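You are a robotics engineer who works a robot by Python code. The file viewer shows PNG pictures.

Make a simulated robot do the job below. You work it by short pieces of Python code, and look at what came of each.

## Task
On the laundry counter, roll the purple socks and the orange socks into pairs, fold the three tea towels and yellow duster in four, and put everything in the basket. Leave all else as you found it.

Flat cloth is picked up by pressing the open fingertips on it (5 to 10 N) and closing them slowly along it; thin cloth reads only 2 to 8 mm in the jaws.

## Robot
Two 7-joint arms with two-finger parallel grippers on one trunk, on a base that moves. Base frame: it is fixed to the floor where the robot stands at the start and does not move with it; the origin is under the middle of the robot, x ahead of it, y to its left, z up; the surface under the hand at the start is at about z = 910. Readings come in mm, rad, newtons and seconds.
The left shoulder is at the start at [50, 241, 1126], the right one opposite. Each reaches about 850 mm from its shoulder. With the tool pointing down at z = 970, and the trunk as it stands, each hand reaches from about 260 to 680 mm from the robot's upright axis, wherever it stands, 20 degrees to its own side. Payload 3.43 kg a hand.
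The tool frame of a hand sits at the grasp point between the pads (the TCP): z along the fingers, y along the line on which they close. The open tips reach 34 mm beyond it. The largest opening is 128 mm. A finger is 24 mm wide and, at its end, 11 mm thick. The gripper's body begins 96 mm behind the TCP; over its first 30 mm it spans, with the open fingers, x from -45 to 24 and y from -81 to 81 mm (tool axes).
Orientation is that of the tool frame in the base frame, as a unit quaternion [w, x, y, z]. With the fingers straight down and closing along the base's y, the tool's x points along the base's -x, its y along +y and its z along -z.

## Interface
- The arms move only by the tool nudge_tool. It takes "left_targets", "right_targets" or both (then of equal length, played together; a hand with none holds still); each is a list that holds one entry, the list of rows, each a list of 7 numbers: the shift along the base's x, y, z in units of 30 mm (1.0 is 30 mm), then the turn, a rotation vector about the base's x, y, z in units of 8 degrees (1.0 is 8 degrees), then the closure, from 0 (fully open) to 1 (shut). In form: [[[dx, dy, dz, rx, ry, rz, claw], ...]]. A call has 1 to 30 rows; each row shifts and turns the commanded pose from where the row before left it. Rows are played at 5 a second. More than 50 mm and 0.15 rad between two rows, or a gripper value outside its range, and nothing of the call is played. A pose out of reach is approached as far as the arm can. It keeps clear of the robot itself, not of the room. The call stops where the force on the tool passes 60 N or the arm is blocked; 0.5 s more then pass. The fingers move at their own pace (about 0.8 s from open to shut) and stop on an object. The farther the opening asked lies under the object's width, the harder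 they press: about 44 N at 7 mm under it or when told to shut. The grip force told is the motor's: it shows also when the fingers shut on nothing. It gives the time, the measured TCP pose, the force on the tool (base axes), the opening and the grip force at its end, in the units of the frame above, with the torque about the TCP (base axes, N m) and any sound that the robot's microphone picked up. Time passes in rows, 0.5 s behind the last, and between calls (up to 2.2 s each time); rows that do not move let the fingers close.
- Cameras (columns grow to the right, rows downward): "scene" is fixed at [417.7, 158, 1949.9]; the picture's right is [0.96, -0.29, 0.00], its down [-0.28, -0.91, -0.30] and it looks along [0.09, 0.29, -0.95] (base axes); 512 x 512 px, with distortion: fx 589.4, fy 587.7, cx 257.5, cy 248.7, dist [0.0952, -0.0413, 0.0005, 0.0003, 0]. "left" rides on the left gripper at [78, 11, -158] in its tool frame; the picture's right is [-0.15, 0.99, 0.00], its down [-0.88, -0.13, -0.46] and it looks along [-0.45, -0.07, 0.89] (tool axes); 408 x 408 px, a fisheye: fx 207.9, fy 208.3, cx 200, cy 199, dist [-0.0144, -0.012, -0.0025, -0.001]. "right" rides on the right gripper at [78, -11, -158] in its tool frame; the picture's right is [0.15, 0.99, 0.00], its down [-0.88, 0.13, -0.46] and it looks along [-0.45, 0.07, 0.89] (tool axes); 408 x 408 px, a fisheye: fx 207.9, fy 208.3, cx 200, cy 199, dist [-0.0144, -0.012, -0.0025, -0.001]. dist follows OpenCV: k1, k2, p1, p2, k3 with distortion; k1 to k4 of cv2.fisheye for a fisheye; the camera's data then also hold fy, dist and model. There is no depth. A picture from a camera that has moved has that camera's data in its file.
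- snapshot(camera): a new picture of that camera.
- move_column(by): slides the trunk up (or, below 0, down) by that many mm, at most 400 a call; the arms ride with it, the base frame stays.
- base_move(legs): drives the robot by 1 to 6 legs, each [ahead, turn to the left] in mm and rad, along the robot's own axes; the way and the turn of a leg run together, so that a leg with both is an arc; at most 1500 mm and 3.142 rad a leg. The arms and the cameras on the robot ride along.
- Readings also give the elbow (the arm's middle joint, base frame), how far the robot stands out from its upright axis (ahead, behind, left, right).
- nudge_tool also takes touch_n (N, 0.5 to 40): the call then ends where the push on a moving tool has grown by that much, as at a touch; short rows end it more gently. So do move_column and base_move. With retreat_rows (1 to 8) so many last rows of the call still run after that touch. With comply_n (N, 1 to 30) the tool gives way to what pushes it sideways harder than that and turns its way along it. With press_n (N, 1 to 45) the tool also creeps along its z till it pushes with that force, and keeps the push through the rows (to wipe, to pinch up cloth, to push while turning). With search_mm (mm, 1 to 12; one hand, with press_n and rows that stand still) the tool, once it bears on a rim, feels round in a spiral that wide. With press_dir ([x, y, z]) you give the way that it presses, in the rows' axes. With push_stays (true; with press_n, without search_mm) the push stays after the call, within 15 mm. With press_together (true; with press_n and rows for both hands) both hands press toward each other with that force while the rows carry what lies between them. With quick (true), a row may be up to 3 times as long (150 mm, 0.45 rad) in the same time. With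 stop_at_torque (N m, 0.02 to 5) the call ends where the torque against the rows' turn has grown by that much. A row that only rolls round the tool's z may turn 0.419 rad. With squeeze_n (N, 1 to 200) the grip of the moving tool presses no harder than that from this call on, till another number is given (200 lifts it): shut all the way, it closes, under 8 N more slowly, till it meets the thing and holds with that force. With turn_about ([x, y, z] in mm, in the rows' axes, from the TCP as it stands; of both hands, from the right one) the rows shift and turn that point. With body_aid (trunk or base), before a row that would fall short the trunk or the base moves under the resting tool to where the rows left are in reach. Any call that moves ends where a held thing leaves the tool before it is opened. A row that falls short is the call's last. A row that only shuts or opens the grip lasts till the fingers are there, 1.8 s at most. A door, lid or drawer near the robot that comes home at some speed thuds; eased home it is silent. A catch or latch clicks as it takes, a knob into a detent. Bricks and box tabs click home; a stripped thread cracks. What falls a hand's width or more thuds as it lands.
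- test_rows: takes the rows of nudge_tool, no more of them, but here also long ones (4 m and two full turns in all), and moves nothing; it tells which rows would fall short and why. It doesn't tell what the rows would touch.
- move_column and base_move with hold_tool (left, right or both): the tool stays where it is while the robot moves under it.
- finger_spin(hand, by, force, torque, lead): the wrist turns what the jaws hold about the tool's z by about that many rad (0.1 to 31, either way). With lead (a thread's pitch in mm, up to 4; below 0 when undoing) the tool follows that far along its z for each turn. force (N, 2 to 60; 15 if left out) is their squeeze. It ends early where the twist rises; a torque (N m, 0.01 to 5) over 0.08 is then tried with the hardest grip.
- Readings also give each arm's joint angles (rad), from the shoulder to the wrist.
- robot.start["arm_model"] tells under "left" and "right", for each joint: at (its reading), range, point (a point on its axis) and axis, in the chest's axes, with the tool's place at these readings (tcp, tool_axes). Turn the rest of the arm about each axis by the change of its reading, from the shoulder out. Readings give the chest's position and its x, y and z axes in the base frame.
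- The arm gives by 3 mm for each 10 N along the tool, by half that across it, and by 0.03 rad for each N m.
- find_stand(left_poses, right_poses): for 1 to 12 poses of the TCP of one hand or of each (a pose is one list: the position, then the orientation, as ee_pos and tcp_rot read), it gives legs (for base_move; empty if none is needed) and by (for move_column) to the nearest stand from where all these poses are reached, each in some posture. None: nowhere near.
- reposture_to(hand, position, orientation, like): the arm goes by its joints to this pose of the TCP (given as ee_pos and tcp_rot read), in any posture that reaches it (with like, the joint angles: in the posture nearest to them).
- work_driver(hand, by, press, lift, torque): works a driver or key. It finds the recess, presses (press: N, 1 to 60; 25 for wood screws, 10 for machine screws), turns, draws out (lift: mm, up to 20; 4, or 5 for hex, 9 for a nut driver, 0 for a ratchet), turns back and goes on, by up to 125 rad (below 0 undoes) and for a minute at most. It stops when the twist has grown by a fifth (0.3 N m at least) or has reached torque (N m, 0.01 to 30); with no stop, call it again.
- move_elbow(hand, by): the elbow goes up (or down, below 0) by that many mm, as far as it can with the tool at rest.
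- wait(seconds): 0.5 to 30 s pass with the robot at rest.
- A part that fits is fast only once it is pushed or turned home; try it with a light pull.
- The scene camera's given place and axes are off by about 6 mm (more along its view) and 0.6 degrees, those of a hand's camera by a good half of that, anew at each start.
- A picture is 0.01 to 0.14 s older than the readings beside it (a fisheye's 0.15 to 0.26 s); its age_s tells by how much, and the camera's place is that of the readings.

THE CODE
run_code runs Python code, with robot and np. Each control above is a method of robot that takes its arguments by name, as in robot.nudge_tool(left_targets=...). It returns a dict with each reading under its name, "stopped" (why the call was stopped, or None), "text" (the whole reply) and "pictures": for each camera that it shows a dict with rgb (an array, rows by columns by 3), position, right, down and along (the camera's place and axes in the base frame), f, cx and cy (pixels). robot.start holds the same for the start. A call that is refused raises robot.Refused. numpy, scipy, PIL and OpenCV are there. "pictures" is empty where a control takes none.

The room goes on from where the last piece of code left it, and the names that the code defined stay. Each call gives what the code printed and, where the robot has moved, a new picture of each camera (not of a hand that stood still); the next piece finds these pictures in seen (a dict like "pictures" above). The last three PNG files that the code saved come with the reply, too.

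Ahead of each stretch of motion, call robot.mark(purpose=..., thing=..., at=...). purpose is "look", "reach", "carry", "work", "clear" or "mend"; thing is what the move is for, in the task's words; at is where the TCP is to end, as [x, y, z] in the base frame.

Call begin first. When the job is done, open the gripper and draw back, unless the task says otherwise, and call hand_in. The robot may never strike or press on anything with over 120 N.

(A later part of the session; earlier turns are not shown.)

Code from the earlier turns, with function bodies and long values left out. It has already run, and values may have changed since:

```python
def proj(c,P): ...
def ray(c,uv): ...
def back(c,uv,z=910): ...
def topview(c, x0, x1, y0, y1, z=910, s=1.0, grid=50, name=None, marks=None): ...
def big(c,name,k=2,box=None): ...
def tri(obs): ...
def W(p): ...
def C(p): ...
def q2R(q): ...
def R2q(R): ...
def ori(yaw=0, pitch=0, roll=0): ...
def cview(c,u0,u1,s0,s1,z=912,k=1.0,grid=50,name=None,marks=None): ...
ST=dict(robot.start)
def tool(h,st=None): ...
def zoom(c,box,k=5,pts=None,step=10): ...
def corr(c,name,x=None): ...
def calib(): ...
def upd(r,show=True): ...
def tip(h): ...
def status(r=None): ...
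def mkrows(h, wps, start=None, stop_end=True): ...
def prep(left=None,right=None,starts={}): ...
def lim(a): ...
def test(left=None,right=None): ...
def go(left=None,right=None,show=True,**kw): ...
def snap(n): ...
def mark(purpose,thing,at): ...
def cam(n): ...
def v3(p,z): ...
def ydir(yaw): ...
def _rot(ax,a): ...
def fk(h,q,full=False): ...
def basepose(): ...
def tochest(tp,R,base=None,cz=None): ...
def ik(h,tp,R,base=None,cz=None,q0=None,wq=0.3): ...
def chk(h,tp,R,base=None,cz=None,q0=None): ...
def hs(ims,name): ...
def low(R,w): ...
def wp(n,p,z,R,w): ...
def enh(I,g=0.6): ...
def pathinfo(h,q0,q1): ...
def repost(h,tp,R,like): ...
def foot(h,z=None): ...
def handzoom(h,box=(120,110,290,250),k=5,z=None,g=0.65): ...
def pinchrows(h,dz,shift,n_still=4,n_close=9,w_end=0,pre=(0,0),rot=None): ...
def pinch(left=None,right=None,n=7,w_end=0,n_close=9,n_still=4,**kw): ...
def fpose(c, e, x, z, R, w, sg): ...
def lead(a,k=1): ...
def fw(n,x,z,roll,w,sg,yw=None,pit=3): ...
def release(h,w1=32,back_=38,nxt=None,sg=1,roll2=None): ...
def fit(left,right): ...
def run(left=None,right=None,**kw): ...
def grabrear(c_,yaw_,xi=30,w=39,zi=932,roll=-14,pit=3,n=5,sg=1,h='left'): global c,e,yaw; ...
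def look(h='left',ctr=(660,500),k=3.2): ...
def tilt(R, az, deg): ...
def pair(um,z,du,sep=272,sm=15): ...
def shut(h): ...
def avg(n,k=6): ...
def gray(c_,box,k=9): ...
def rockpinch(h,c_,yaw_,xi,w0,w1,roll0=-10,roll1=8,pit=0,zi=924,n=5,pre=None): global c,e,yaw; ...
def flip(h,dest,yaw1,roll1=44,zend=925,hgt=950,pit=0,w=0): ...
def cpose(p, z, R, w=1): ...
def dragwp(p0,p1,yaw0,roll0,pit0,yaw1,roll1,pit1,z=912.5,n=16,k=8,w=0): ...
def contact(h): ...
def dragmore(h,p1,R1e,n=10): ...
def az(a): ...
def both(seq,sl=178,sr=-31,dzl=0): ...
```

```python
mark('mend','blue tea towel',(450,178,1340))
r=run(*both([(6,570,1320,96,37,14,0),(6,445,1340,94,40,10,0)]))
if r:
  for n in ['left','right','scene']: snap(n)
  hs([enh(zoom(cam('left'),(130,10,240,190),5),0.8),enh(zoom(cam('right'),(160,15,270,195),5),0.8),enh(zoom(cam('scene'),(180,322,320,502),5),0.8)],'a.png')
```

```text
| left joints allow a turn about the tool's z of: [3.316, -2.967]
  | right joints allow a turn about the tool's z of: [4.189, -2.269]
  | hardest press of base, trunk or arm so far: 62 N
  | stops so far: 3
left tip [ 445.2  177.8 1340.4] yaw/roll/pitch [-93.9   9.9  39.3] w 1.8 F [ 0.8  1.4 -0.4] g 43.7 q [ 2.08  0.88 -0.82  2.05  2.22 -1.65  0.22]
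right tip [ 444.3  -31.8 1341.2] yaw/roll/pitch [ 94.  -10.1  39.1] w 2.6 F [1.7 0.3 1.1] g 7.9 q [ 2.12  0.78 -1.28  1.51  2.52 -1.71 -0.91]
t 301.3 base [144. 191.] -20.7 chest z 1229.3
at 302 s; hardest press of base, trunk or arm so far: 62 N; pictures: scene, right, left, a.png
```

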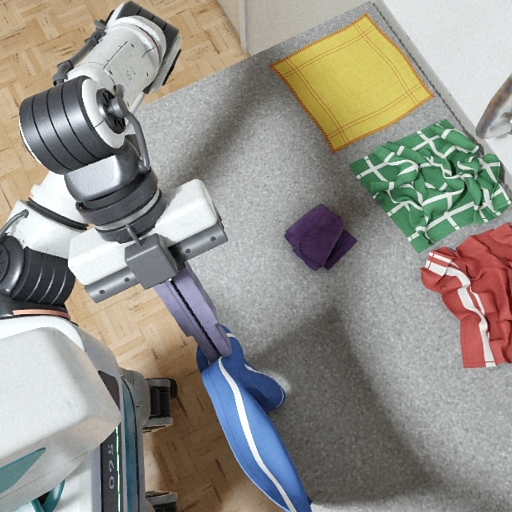

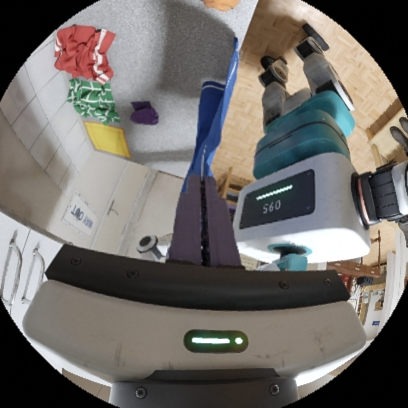

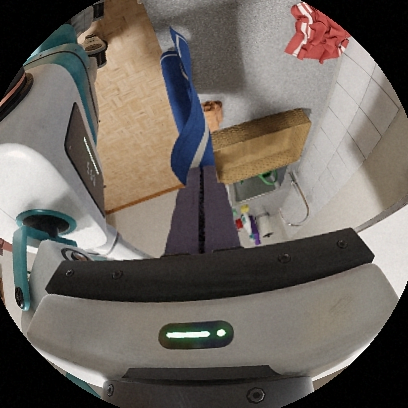

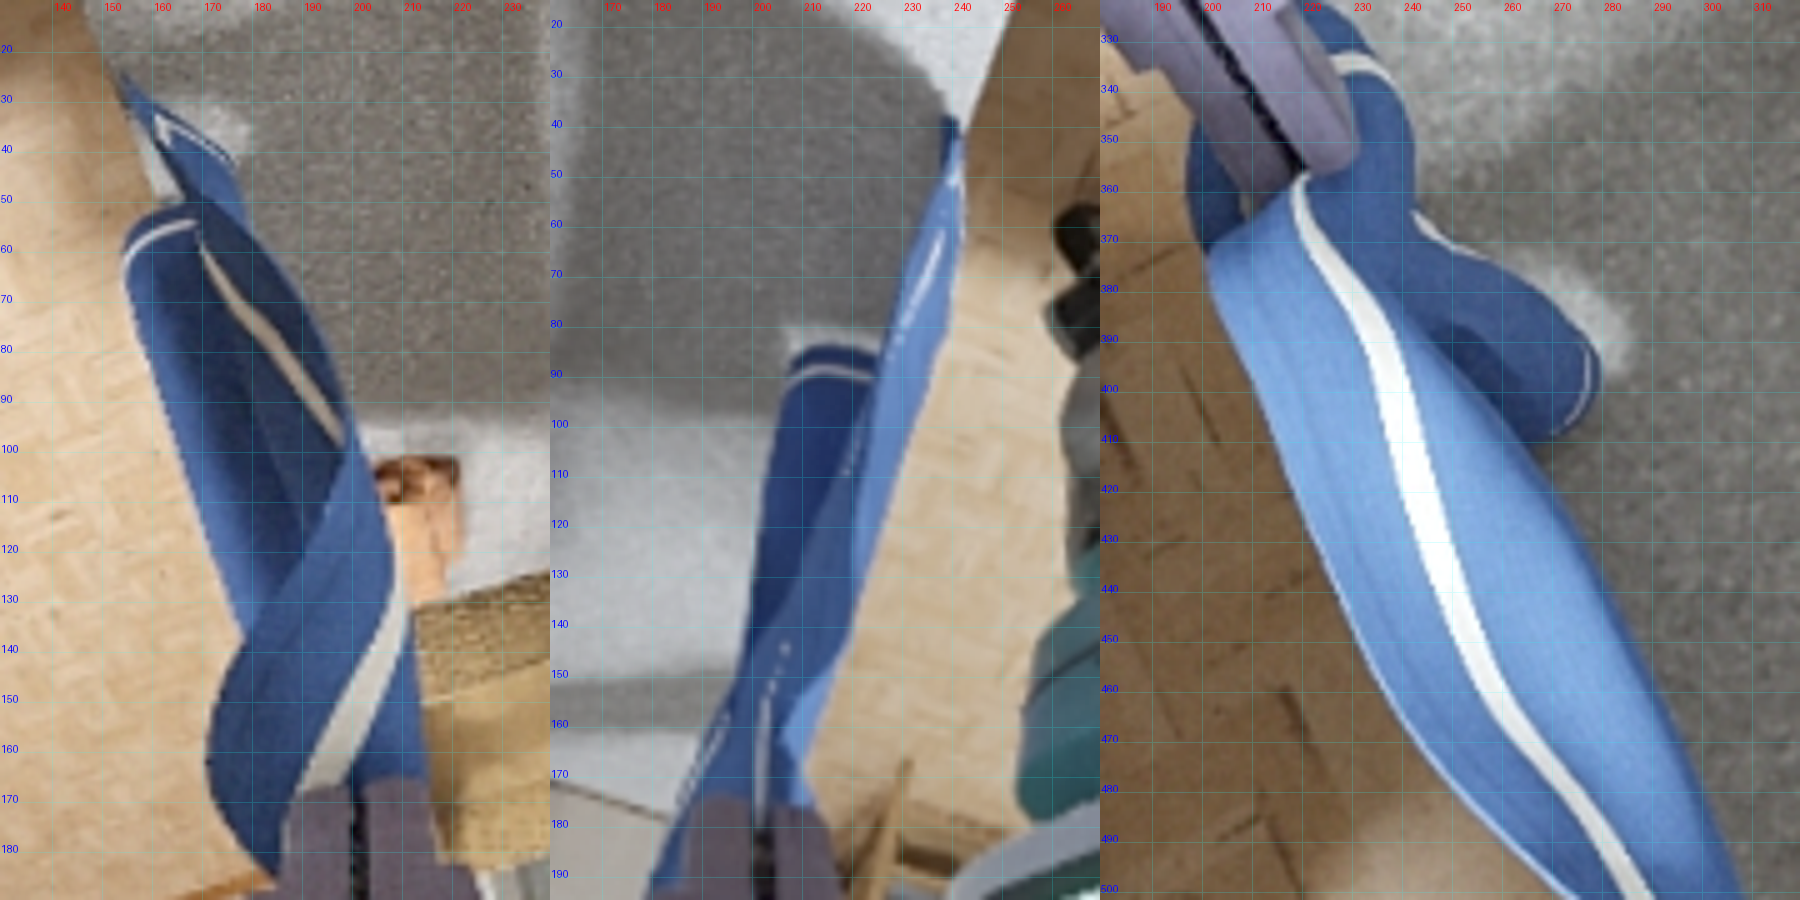

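```python
mark('work','blue tea towel',(640,178,1220))
r=run(*both([(3,410,1334,94,40,12,0),(2,440,1314,94,40,12,0),(3,515,1288,95,39,13,0),(3,585,1255,97,37,15,0),(3,640,1218,98,34,18,0)]))
if r:
  for n in ['left','right','scene']: snap(n)
  hs([enh(cview(cam(n),420,720,-130,280,z=912,k=1.5),0.8) for n in ['left','right','scene']],'a.png')
```

```text
| left joints allow a turn about the tool's z of: [2.618, -3.491]
  | right joints allow a turn about the tool's z of: [4.538, -1.571]
  | hardest press of base, trunk or arm so far: 62 N
  | stops so far: 3
left tip [ 640.4  178.5 1217.9] yaw/roll/pitch [-98.7  17.7  31.5] w 1.8 F [-0.2  1.8  0.3] g 43.9 q [ 1.68  0.98 -0.98  1.91  1.81 -1.56 -0.42]
right tip [ 639.9  -29.9 1217.5] yaw/roll/pitch [ 98.5 -17.6  31.5] w 2.6 F [ 0.4 -1.   0.6] g 8.5 q [ 1.88  0.43 -1.42  1.08  2.18 -1.55 -1.38]
t 305.0 base [144. 191.] -20.7 chest z 1229.8
at 305 s; hardest press of base, trunk or arm so far: 62 N; pictures: scene, right, left, a.png
```

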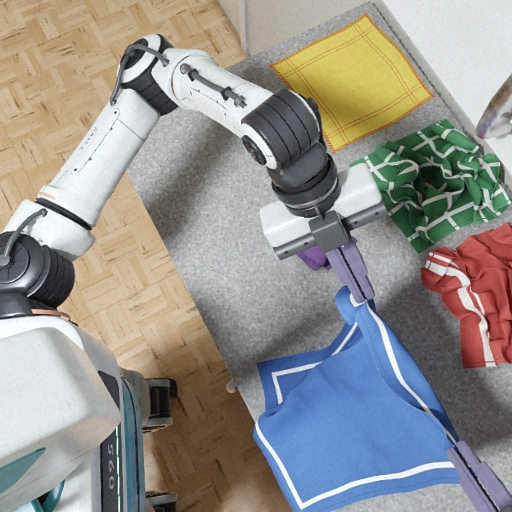

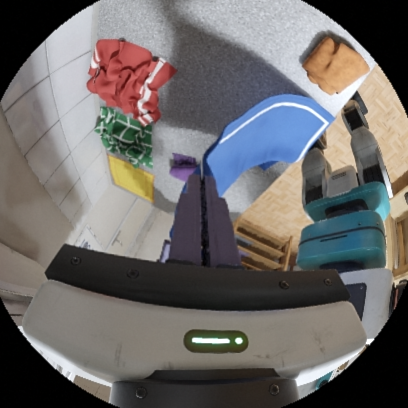

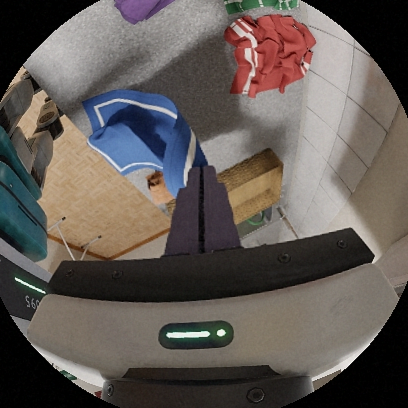

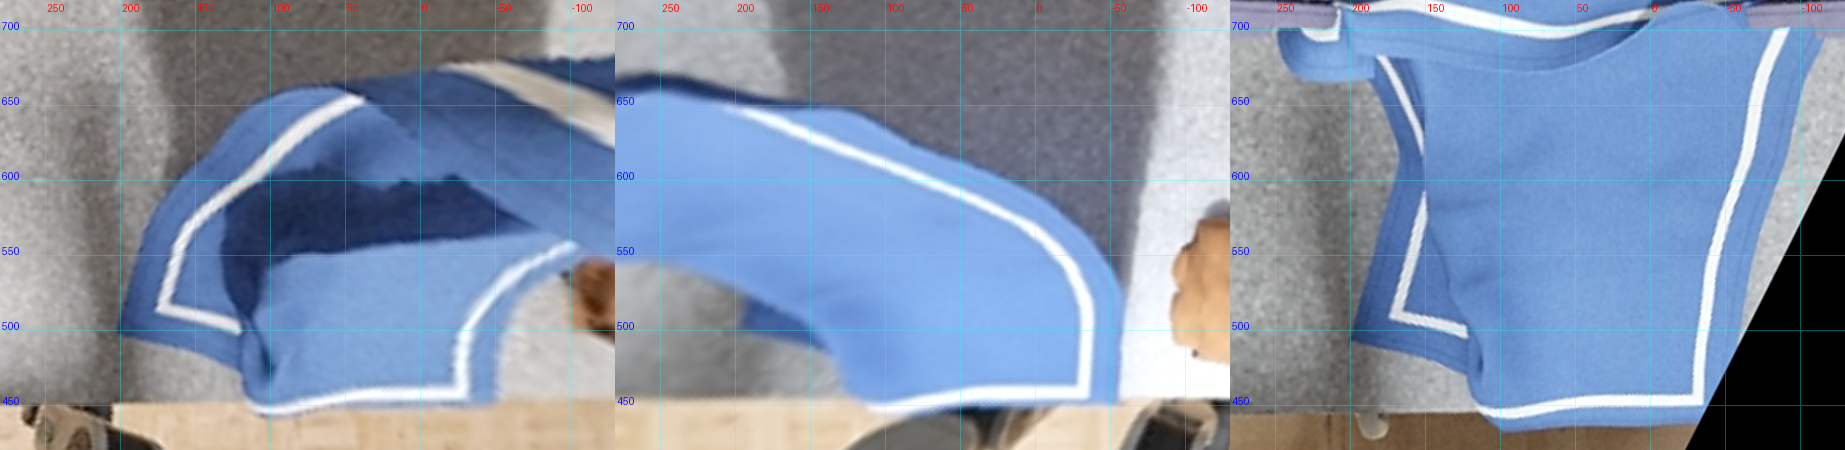

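```python
r=run(*both([(6,712,1203,100,30,23,0)]))
if r:
  for n in ['left','right','scene']: snap(n)
  hs([enh(cview(cam(n),440,780,-130,280,z=912,k=1.5),0.8) for n in ['left','right','scene']],'a.png')
```

```text
| left joints allow a turn about the tool's z of: [2.269, -3.491]
  | right joints allow a turn about the tool's z of: [4.712, -1.396]
  | hardest press of base, trunk or arm so far: 62 N
  | stops so far: 3
left tip [ 712.2  177.2 1202.9] yaw/roll/pitch [-100.8   22.9   25.5] w 1.8 F [-0.8  3.7 -0.1] g 44.3 q [ 1.68  0.9  -1.07  1.74  1.66 -1.56 -0.61]
right tip [ 712.2  -31.7 1203.1] yaw/roll/pitch [100.8 -22.6  26. ] w 2.6 F [ 0.  -0.3  0.9] g 8.2 q [ 1.87  0.22 -1.43  0.74  2.07 -1.53 -1.58]
t 307.9 base [144. 191.] -20.7 chest z 1230.0
at 308 s; hardest press of base, trunk or arm so far: 62 N; pictures: scene, right, left, a.png
```

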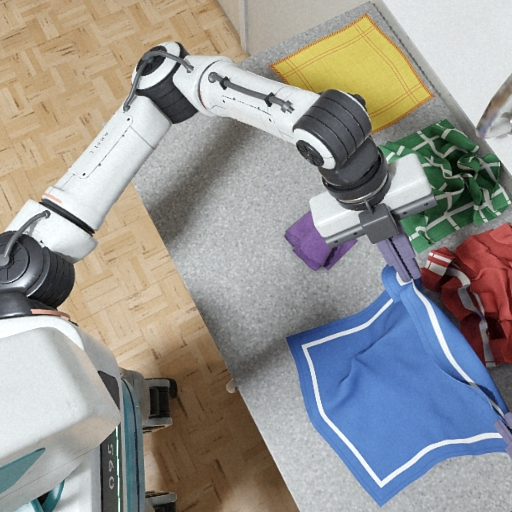

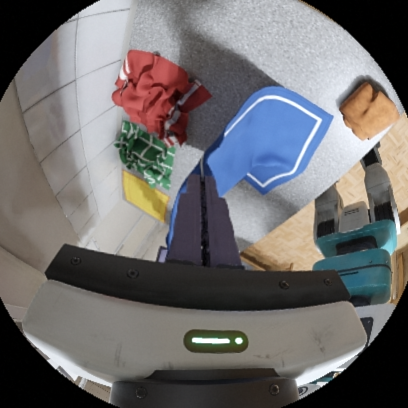

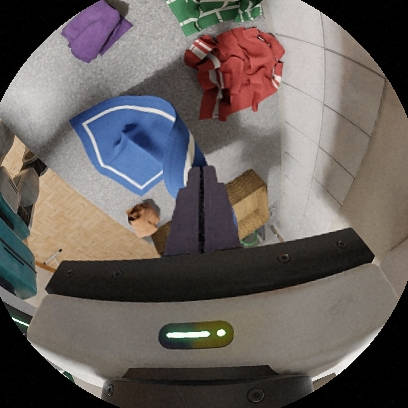

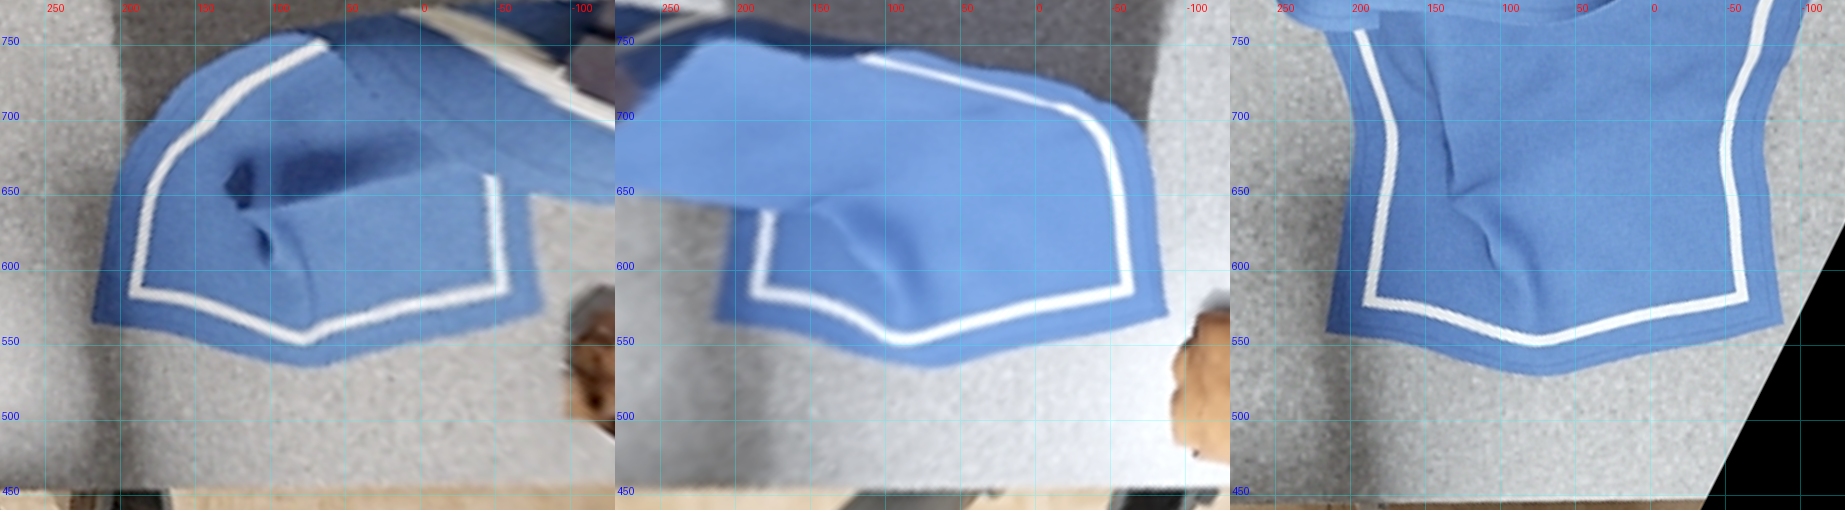

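```python
def both2(seq):
    Lw=[(n,(u,sl,z),tilt(ori(-y_,p_),0,t_),w) for n,u,sl,sr,z,y_,p_,t_,w in seq]
    Rw=[(n,(u,sr,z),tilt(ori(y_,p_),0,t_),w) for n,u,sl,sr,z,y_,p_,t_,w in seq]
    return Lw,Rw
mark('work','blue tea towel',(612,166,915))
r=run(*both2([(5,778,170,-38,1112,106,22,33,0),(2,770,168,-40,1080,110,18,32,0),(4,700,167,-41,1012,122,9,18,0),(4,640,166,-42,955,133,0,5,0)]))
if r:
  for n in ['left','right','scene']: snap(n)
  hs([enh(cview(cam(n),500,840,-130,280,z=913,k=1.5),0.8) for n in ['left','right','scene']],'a.png')
```

```text
| left joints allow a turn about the tool's z of: [2.094, -3.84]
  | right joints allow a turn about the tool's z of: [4.712, -1.222]
  | hardest press of base, trunk or arm so far: 62 N
  | stops so far: 3
left tip [639.2 166.8 955.2] yaw/roll/pitch [-132.8    3.5   -3.3] w 1.8 F [-0.2  2.1  0.3] g 43.7 q [ 1.45  0.64 -1.44  1.8   1.4  -1.65 -0.81]
right tip [640. -42. 955.] yaw/roll/pitch [133.2  -3.8  -3.5] w 2.6 F [ 0.5 -0.2  0.6] g 8.4 q [ 1.73  0.23 -1.84  1.3   1.72 -1.32 -1.65]
t 311.8 base [144. 191.] -20.7 chest z 1230.3
at 312 s; hardest press of base, trunk or arm so far: 62 N; pictures: scene, right, left, a.png
```

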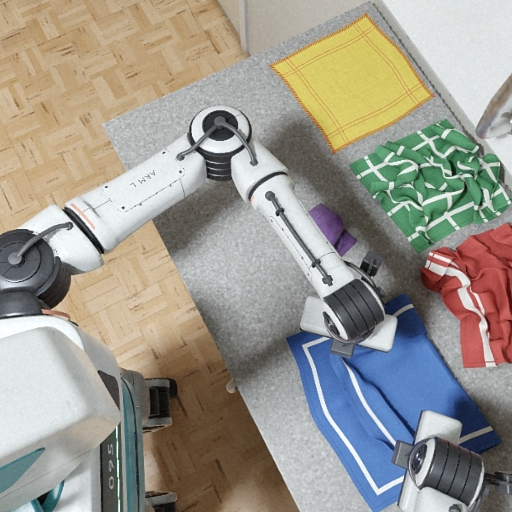

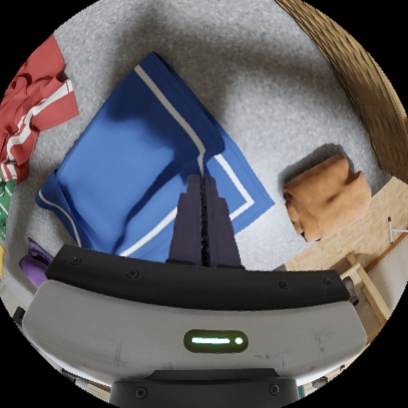

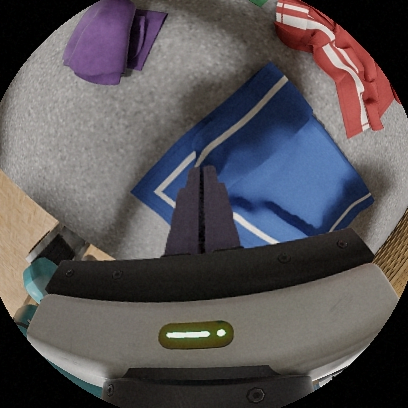

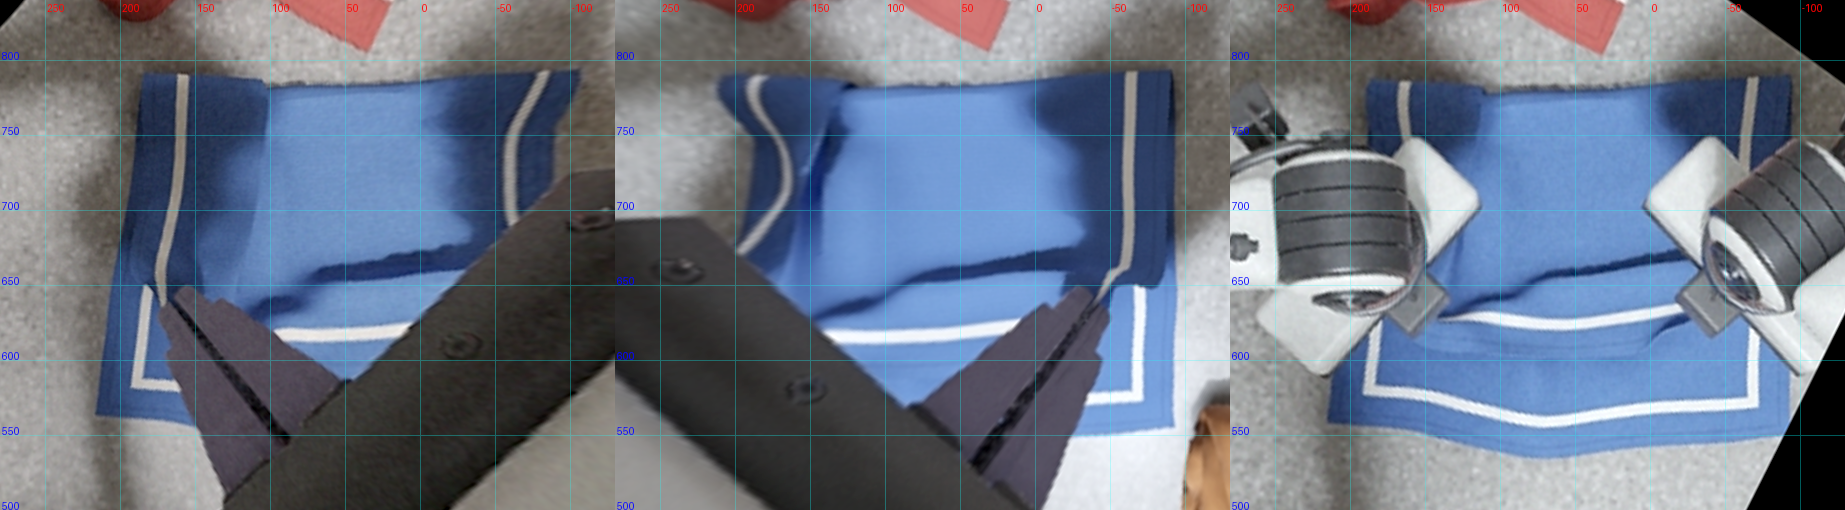

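```python
pl=np.array([602,164.]);pr=np.array([593,-45.])
dl=az(135);dr=az(-135)
Lw=[(4,v3(pl,915),ori(-135),0),(1,None,None,0),(5,v3(pl+24*dl,914.5),None,50),(1,None,None,50),(3,v3(pl+24*dl,960),None,50)]
Rw=[(4,v3(pr,915),ori(135),0),(1,None,None,0),(5,v3(pr+20*dr,914.5),None,42),(1,None,None,42),(3,v3(pr+20*dr,960),None,42)]
r=run(Lw,Rw,ld=1)
if r:
  for n in ['left','right','scene']: snap(n)
  hs([enh(cview(cam(n),500,840,-130,280,z=914,k=1.5),0.8) for n in ['left','right','scene']],'a.png')
```

```text
| left joints allow a turn about the tool's z of: [2.094, -3.84]
  | right joints allow a turn about the tool's z of: [4.887, -1.396]
  | hardest press of base, trunk or arm so far: 62 N
  | stops so far: 3
left tip [585.3 180.9 960.2] yaw/roll/pitch [-134.9   -0.     0.3] w 49.7 F [ 0.5  1.  -1.4] g 0.2 q [ 1.44  0.69 -1.42  1.94  1.51 -1.67 -0.76]
right tip [579.2 -59.3 960.8] yaw/roll/pitch [ 1.352e+02 -1.000e-01  0.000e+00] w 42.4 F [ 0.9  1.4 -0.1] g 0.1 q [ 1.76  0.37 -1.83  1.5   1.76 -1.39 -1.62]
t 315.5 base [144. 191.] -20.7 chest z 1229.9
at 315 s; hardest press of base, trunk or arm so far: 62 N; pictures: scene, right, left, a.png
```

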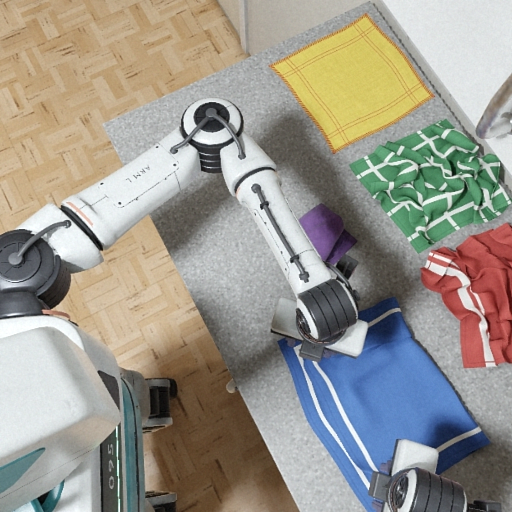

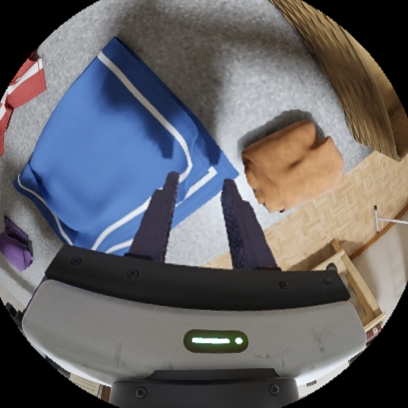

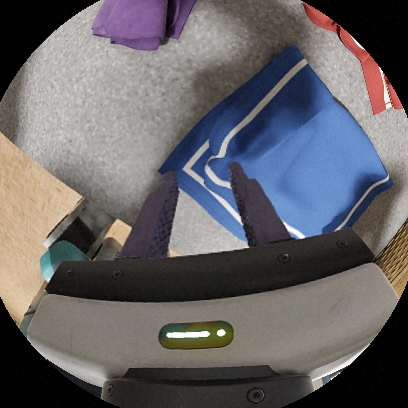

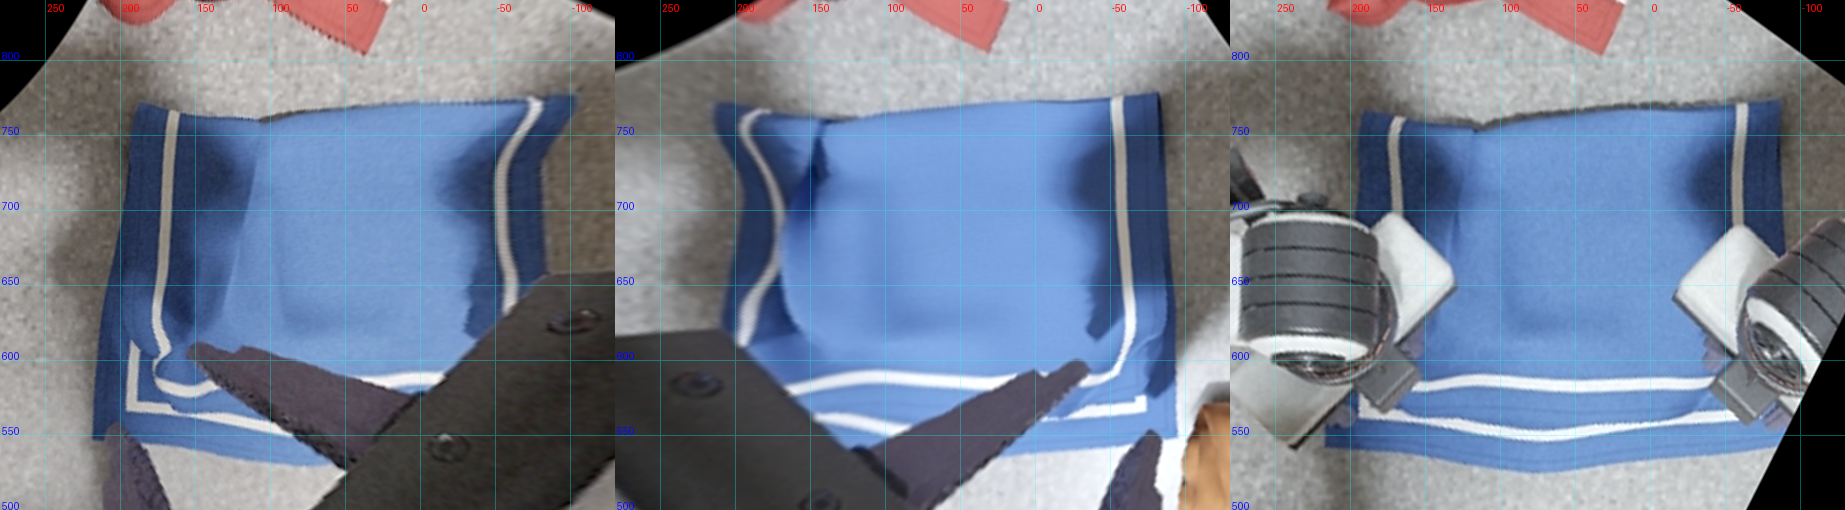

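```python
for n in ['left','right']: avg(n,4)
hs([enh(zoom(cam('left'),(150,120,270,230),7,step=1000),0.7),enh(zoom(cam('right'),(135,115,255,225),7,step=1000),0.7)],'a.png')
```

```text
at 315 s; hardest press of base, trunk or arm so far: 62 N; pictures: a.png
```

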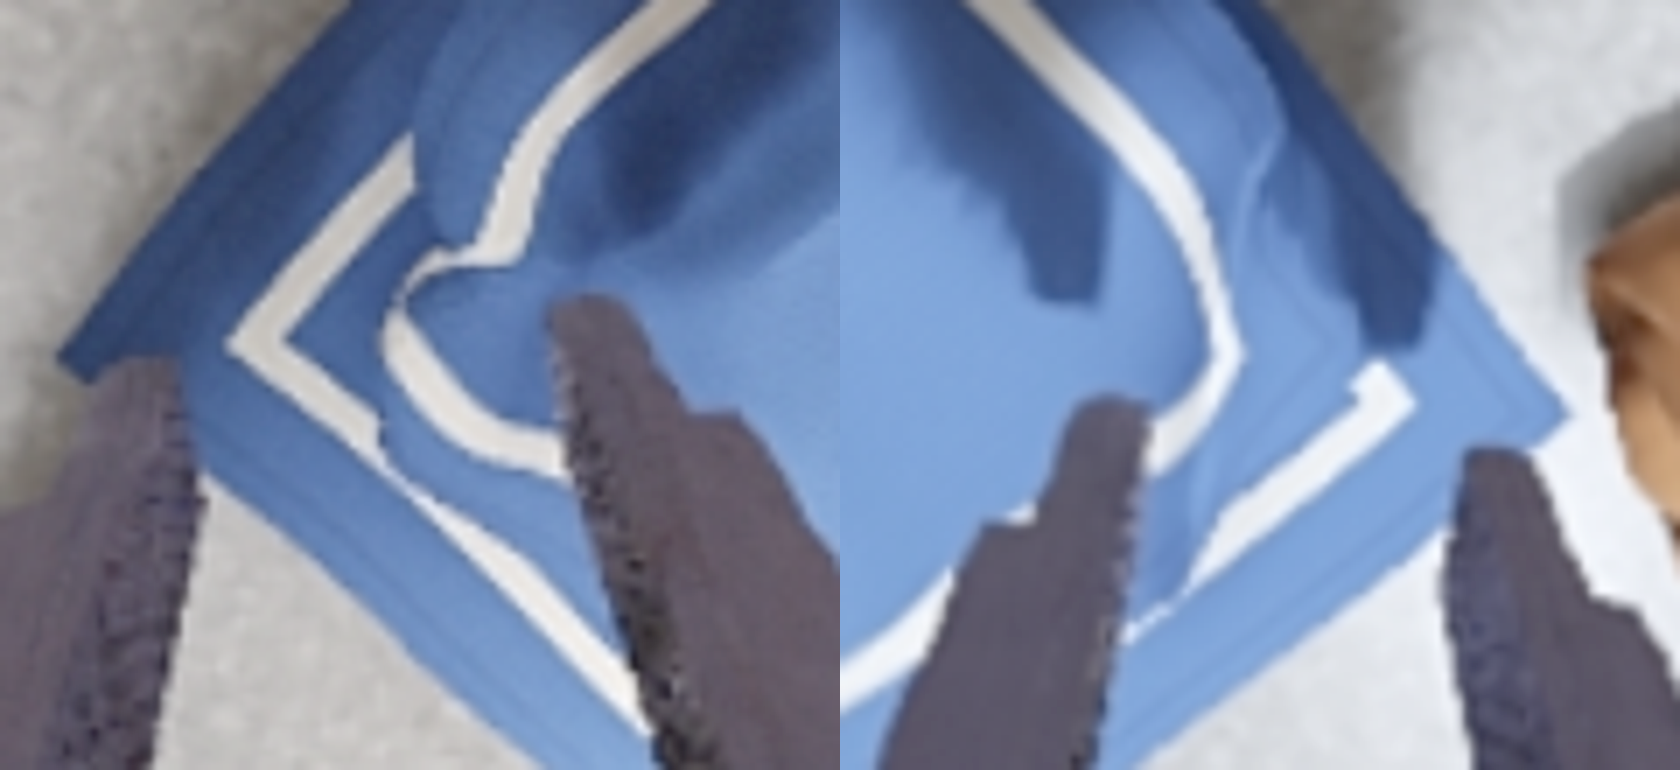

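```python
for t_ in (0,6,12):
    chk('left',(746,64,913),tilt(ori(-180),0,t_)); 
chk('right',(587,64,913),ori(0),q0=np.array(ST['right_joint angles'])+[0,0,0,0,0,0,2.3])
chk('right',(587,64,913),ori(0,6),q0=np.array(ST['right_joint angles'])+[0,0,0,0,0,0,2.3])
RF=tilt(ori(-180),0,6); RN=ori(0,6)
Lw=[(8,(715,120,965),tilt(ori(-160),0,5),60),(8,(746,64,930),RF,60)]
Rw=[(8,(572,-15,965),ori(67,3),60),(8,(587,64,930),RN,60)]
test(*fit(Lw,Rw))
for (u,z,t_) in [(745,1055,30),(620,916,25)]:
    chk('left',(u,-32,z),tilt(ori(-90),0,t_));chk('right',(u,-191,z),tilt(ori(90),0,t_))
```

```text
left [746  64 913] base None q [ 1.46  0.13 -1.5   0.79  1.45 -1.53 -2.12] err 0.0
left [746  64 913] base None q [ 1.47  0.2  -1.54  0.99  1.38 -1.48 -1.98] err 0.0
left [746  64 913] base None q [ 1.48  0.25 -1.59  1.15  1.31 -1.43 -1.85] err 0.0
right [587  64 913] base None q [ 1.66  0.05 -1.84  1.37  1.71 -1.33  0.93] err 0.0
right [587  64 913] base None q [ 1.68  0.1  -1.86  1.52  1.61 -1.25  1.05] err 0.0
{'left_targets': (22, 17.7, 0.054), 'right_targets': (22, 11.1, 0.144)}
every row is in reach
left [ 745  -32 1055] base None q [ 1.69 -0.03 -1.56  1.05  1.16 -1.56 -0.14] err 0.0
right [ 745 -191 1055] base None q [ 1.8   0.48 -1.78  1.2   1.61 -1.06 -1.19] err 0.0
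left [620 -32 916] base None q [ 1.38 -0.02 -1.57  1.4   0.96 -1.64  0.21] err 0.0
right [ 620 -191  916] base None q [ 1.6   0.8  -1.83  1.72  1.28 -0.98 -0.9 ] err 0.0
at 315 s; hardest press of base, trunk or arm so far: 62 N; pictures: scene
```

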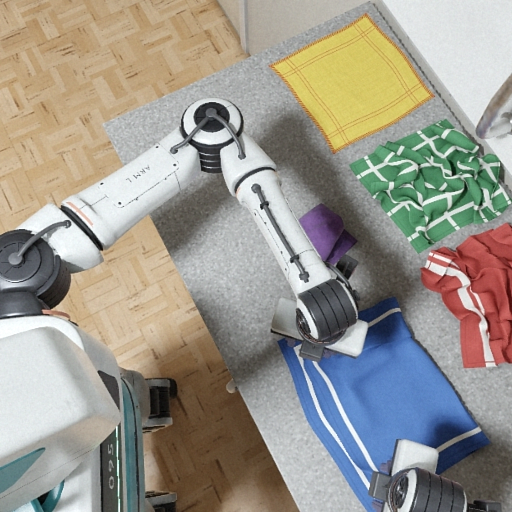

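```python
RF=ori(-180); RN=ori(0,4)
Lw=[(8,(712,122,965),ori(-160),62),(8,(745,64,930),RF,62)]
Rw=[(8,(570,-15,965),ori(67,2),62),(8,(581,64,930),RN,62)]
mark('reach','blue tea towel',(745,64,914))
r=run(Lw,Rw)
if r:
  for n in ['left','right','scene']: snap(n)
  hs([enh(cview(cam(n),500,840,-130,280,z=914,k=1.5),0.8) for n in ['left','right','scene']],'a.png')
```

```text
| left joints allow a turn about the tool's z of: [0.873, -5.061]
  | right joints allow a turn about the tool's z of: [2.094, -4.014]
  | hardest press of base, trunk or arm so far: 62 N
  | stops so far: 3
left tip [745.1  63.8 930.6] yaw/roll/pitch [179.9   0.   -0.2] w 62.7 F [-0.5  1.5 -1.9] g 0.0 q [ 1.47  0.14 -1.45  0.82  1.42 -1.58 -2.11]
right tip [581.   64.7 929.8] yaw/roll/pitch [-0.2  0.4  3.8] w 62.4 F [-0.1 -0.1  0.7] g 0.0 q [ 1.85  0.05 -2.01  1.5   1.84 -1.14  0.99]
t 320.4 base [144. 191.] -20.7 chest z 1230.1
at 320 s; hardest press of base, trunk or arm so far: 62 N; pictures: scene, right, left, a.png
```

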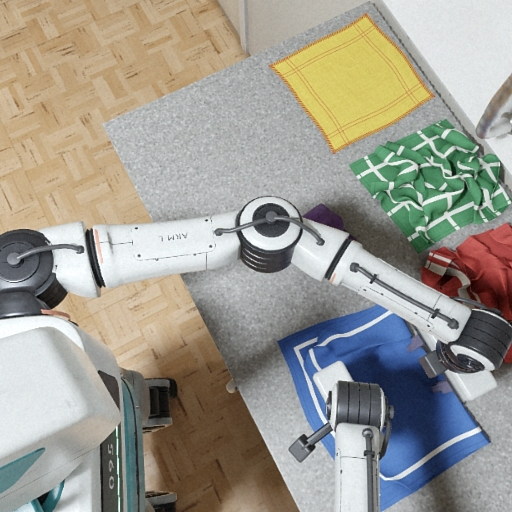

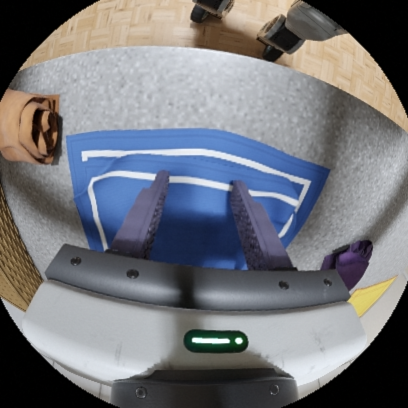

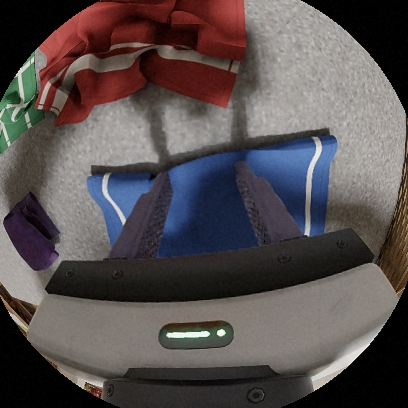

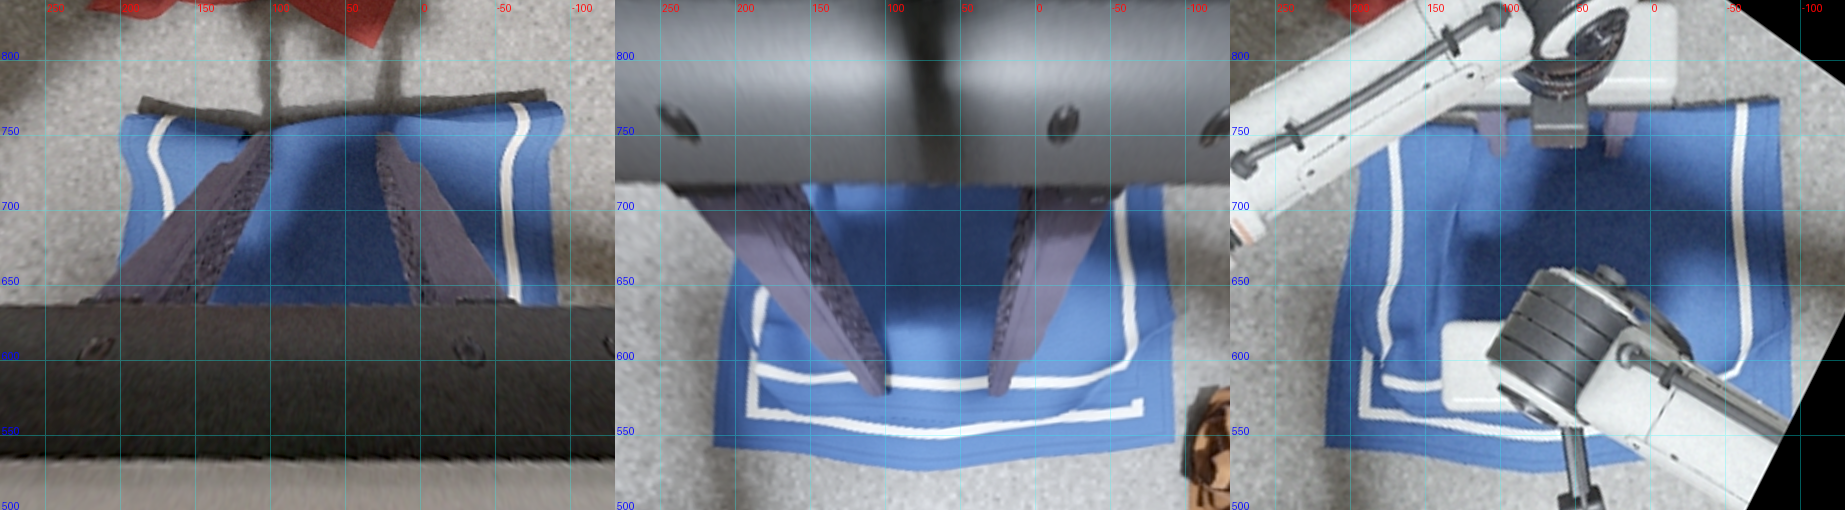

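```python
r=pinch(left=(-16,(0,0),(-5,0)),right=(-15,(0,0),(-1,-1)),n=7,n_still=4,n_close=10)
for n in ['left','right']: snap(n)
hs([handzoom('left',(110,100,300,250),4),handzoom('right',(110,100,300,250),4)],'a.png')
```

```text
| left joints allow a turn about the tool's z of: [0.873, -5.061]
  | right joints allow a turn about the tool's z of: [2.269, -4.014]
  | hardest press of base, trunk or arm so far: 62 N
  | stops so far: 3
left tip [739.3  63.6 912.4] yaw/roll/pitch [-180.     0.    -0.3] w 6.5 F [-1.1  2.   7.7] g 10.4 q [ 1.43  0.15 -1.45  0.84  1.4  -1.55 -2.09]
right tip [579.8  64.2 915.6] yaw/roll/pitch [-0.4 -0.   4.3] w 6.8 F [-0.3 -1.2  6.5] g 13.4 q [ 1.82  0.04 -2.02  1.5   1.8  -1.12  1.02]
t 330.3 base [144. 191.] -20.7 chest z 1230.2
at 330 s; hardest press of base, trunk or arm so far: 62 N; pictures: scene, right, left, a.png
```

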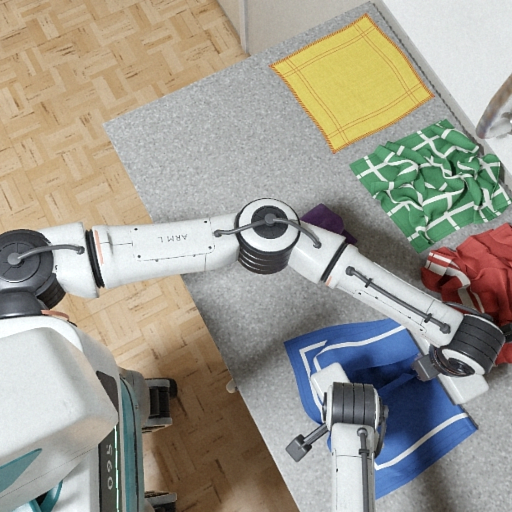

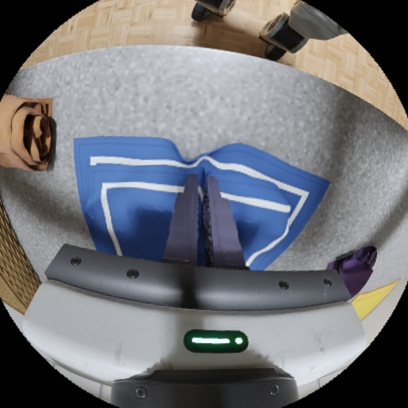

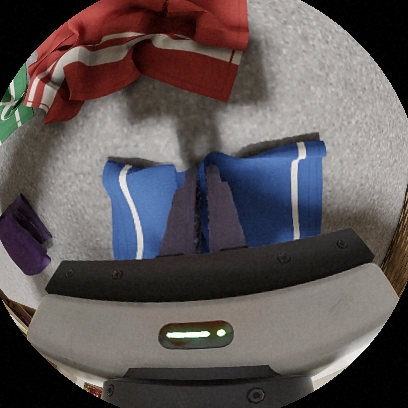

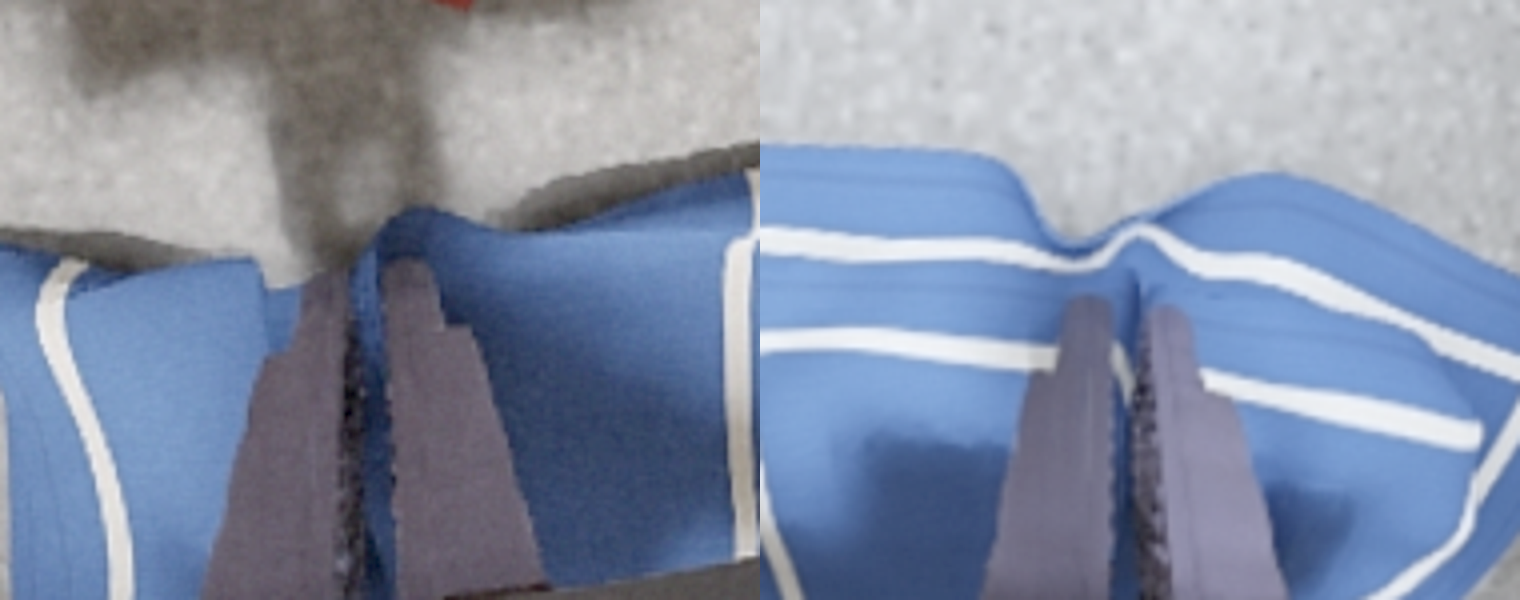

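```python
mark('work','blue tea towel',(740,64,1062))
r=run([(1,None,None,0),(6,(738,64,1062),tilt(ori(-180),0,4),0)],[(1,None,None,0),(6,(575,64,1064),ori(0,6),0)])
if r:
  for n in ['left','right','scene']: snap(n)
  hs([handzoom('left',(110,70,300,260),4),handzoom('right',(110,70,300,260),4)],'a.png')
```

```text
| left joints allow a turn about the tool's z of: [0.873, -5.061]
  | right joints allow a turn about the tool's z of: [2.443, -4.014]
  | hardest press of base, trunk or arm so far: 62 N
  | stops so far: 3
left tip [ 738.3   63.9 1057.5] yaw/roll/pitch [ 1.799e+02 -1.000e-01 -3.900e+00] w 5.7 F [-1.6  1.3 -0.9] g 5.9 q [ 1.65  0.16 -1.35  0.92  1.43 -1.78 -2.04]
right tip [ 575.5   63.7 1060.5] yaw/roll/pitch [0.2 0.3 5.6] w 2.9 F [ 2.3  1.  -0.6] g 43.6 q [ 2.04  0.12 -1.83  1.52  1.98 -1.36  0.96]
t 332.2 base [144. 191.] -20.7 chest z 1229.7
at 332 s; hardest press of base, trunk or arm so far: 62 N; pictures: scene, right, left, a.png
```

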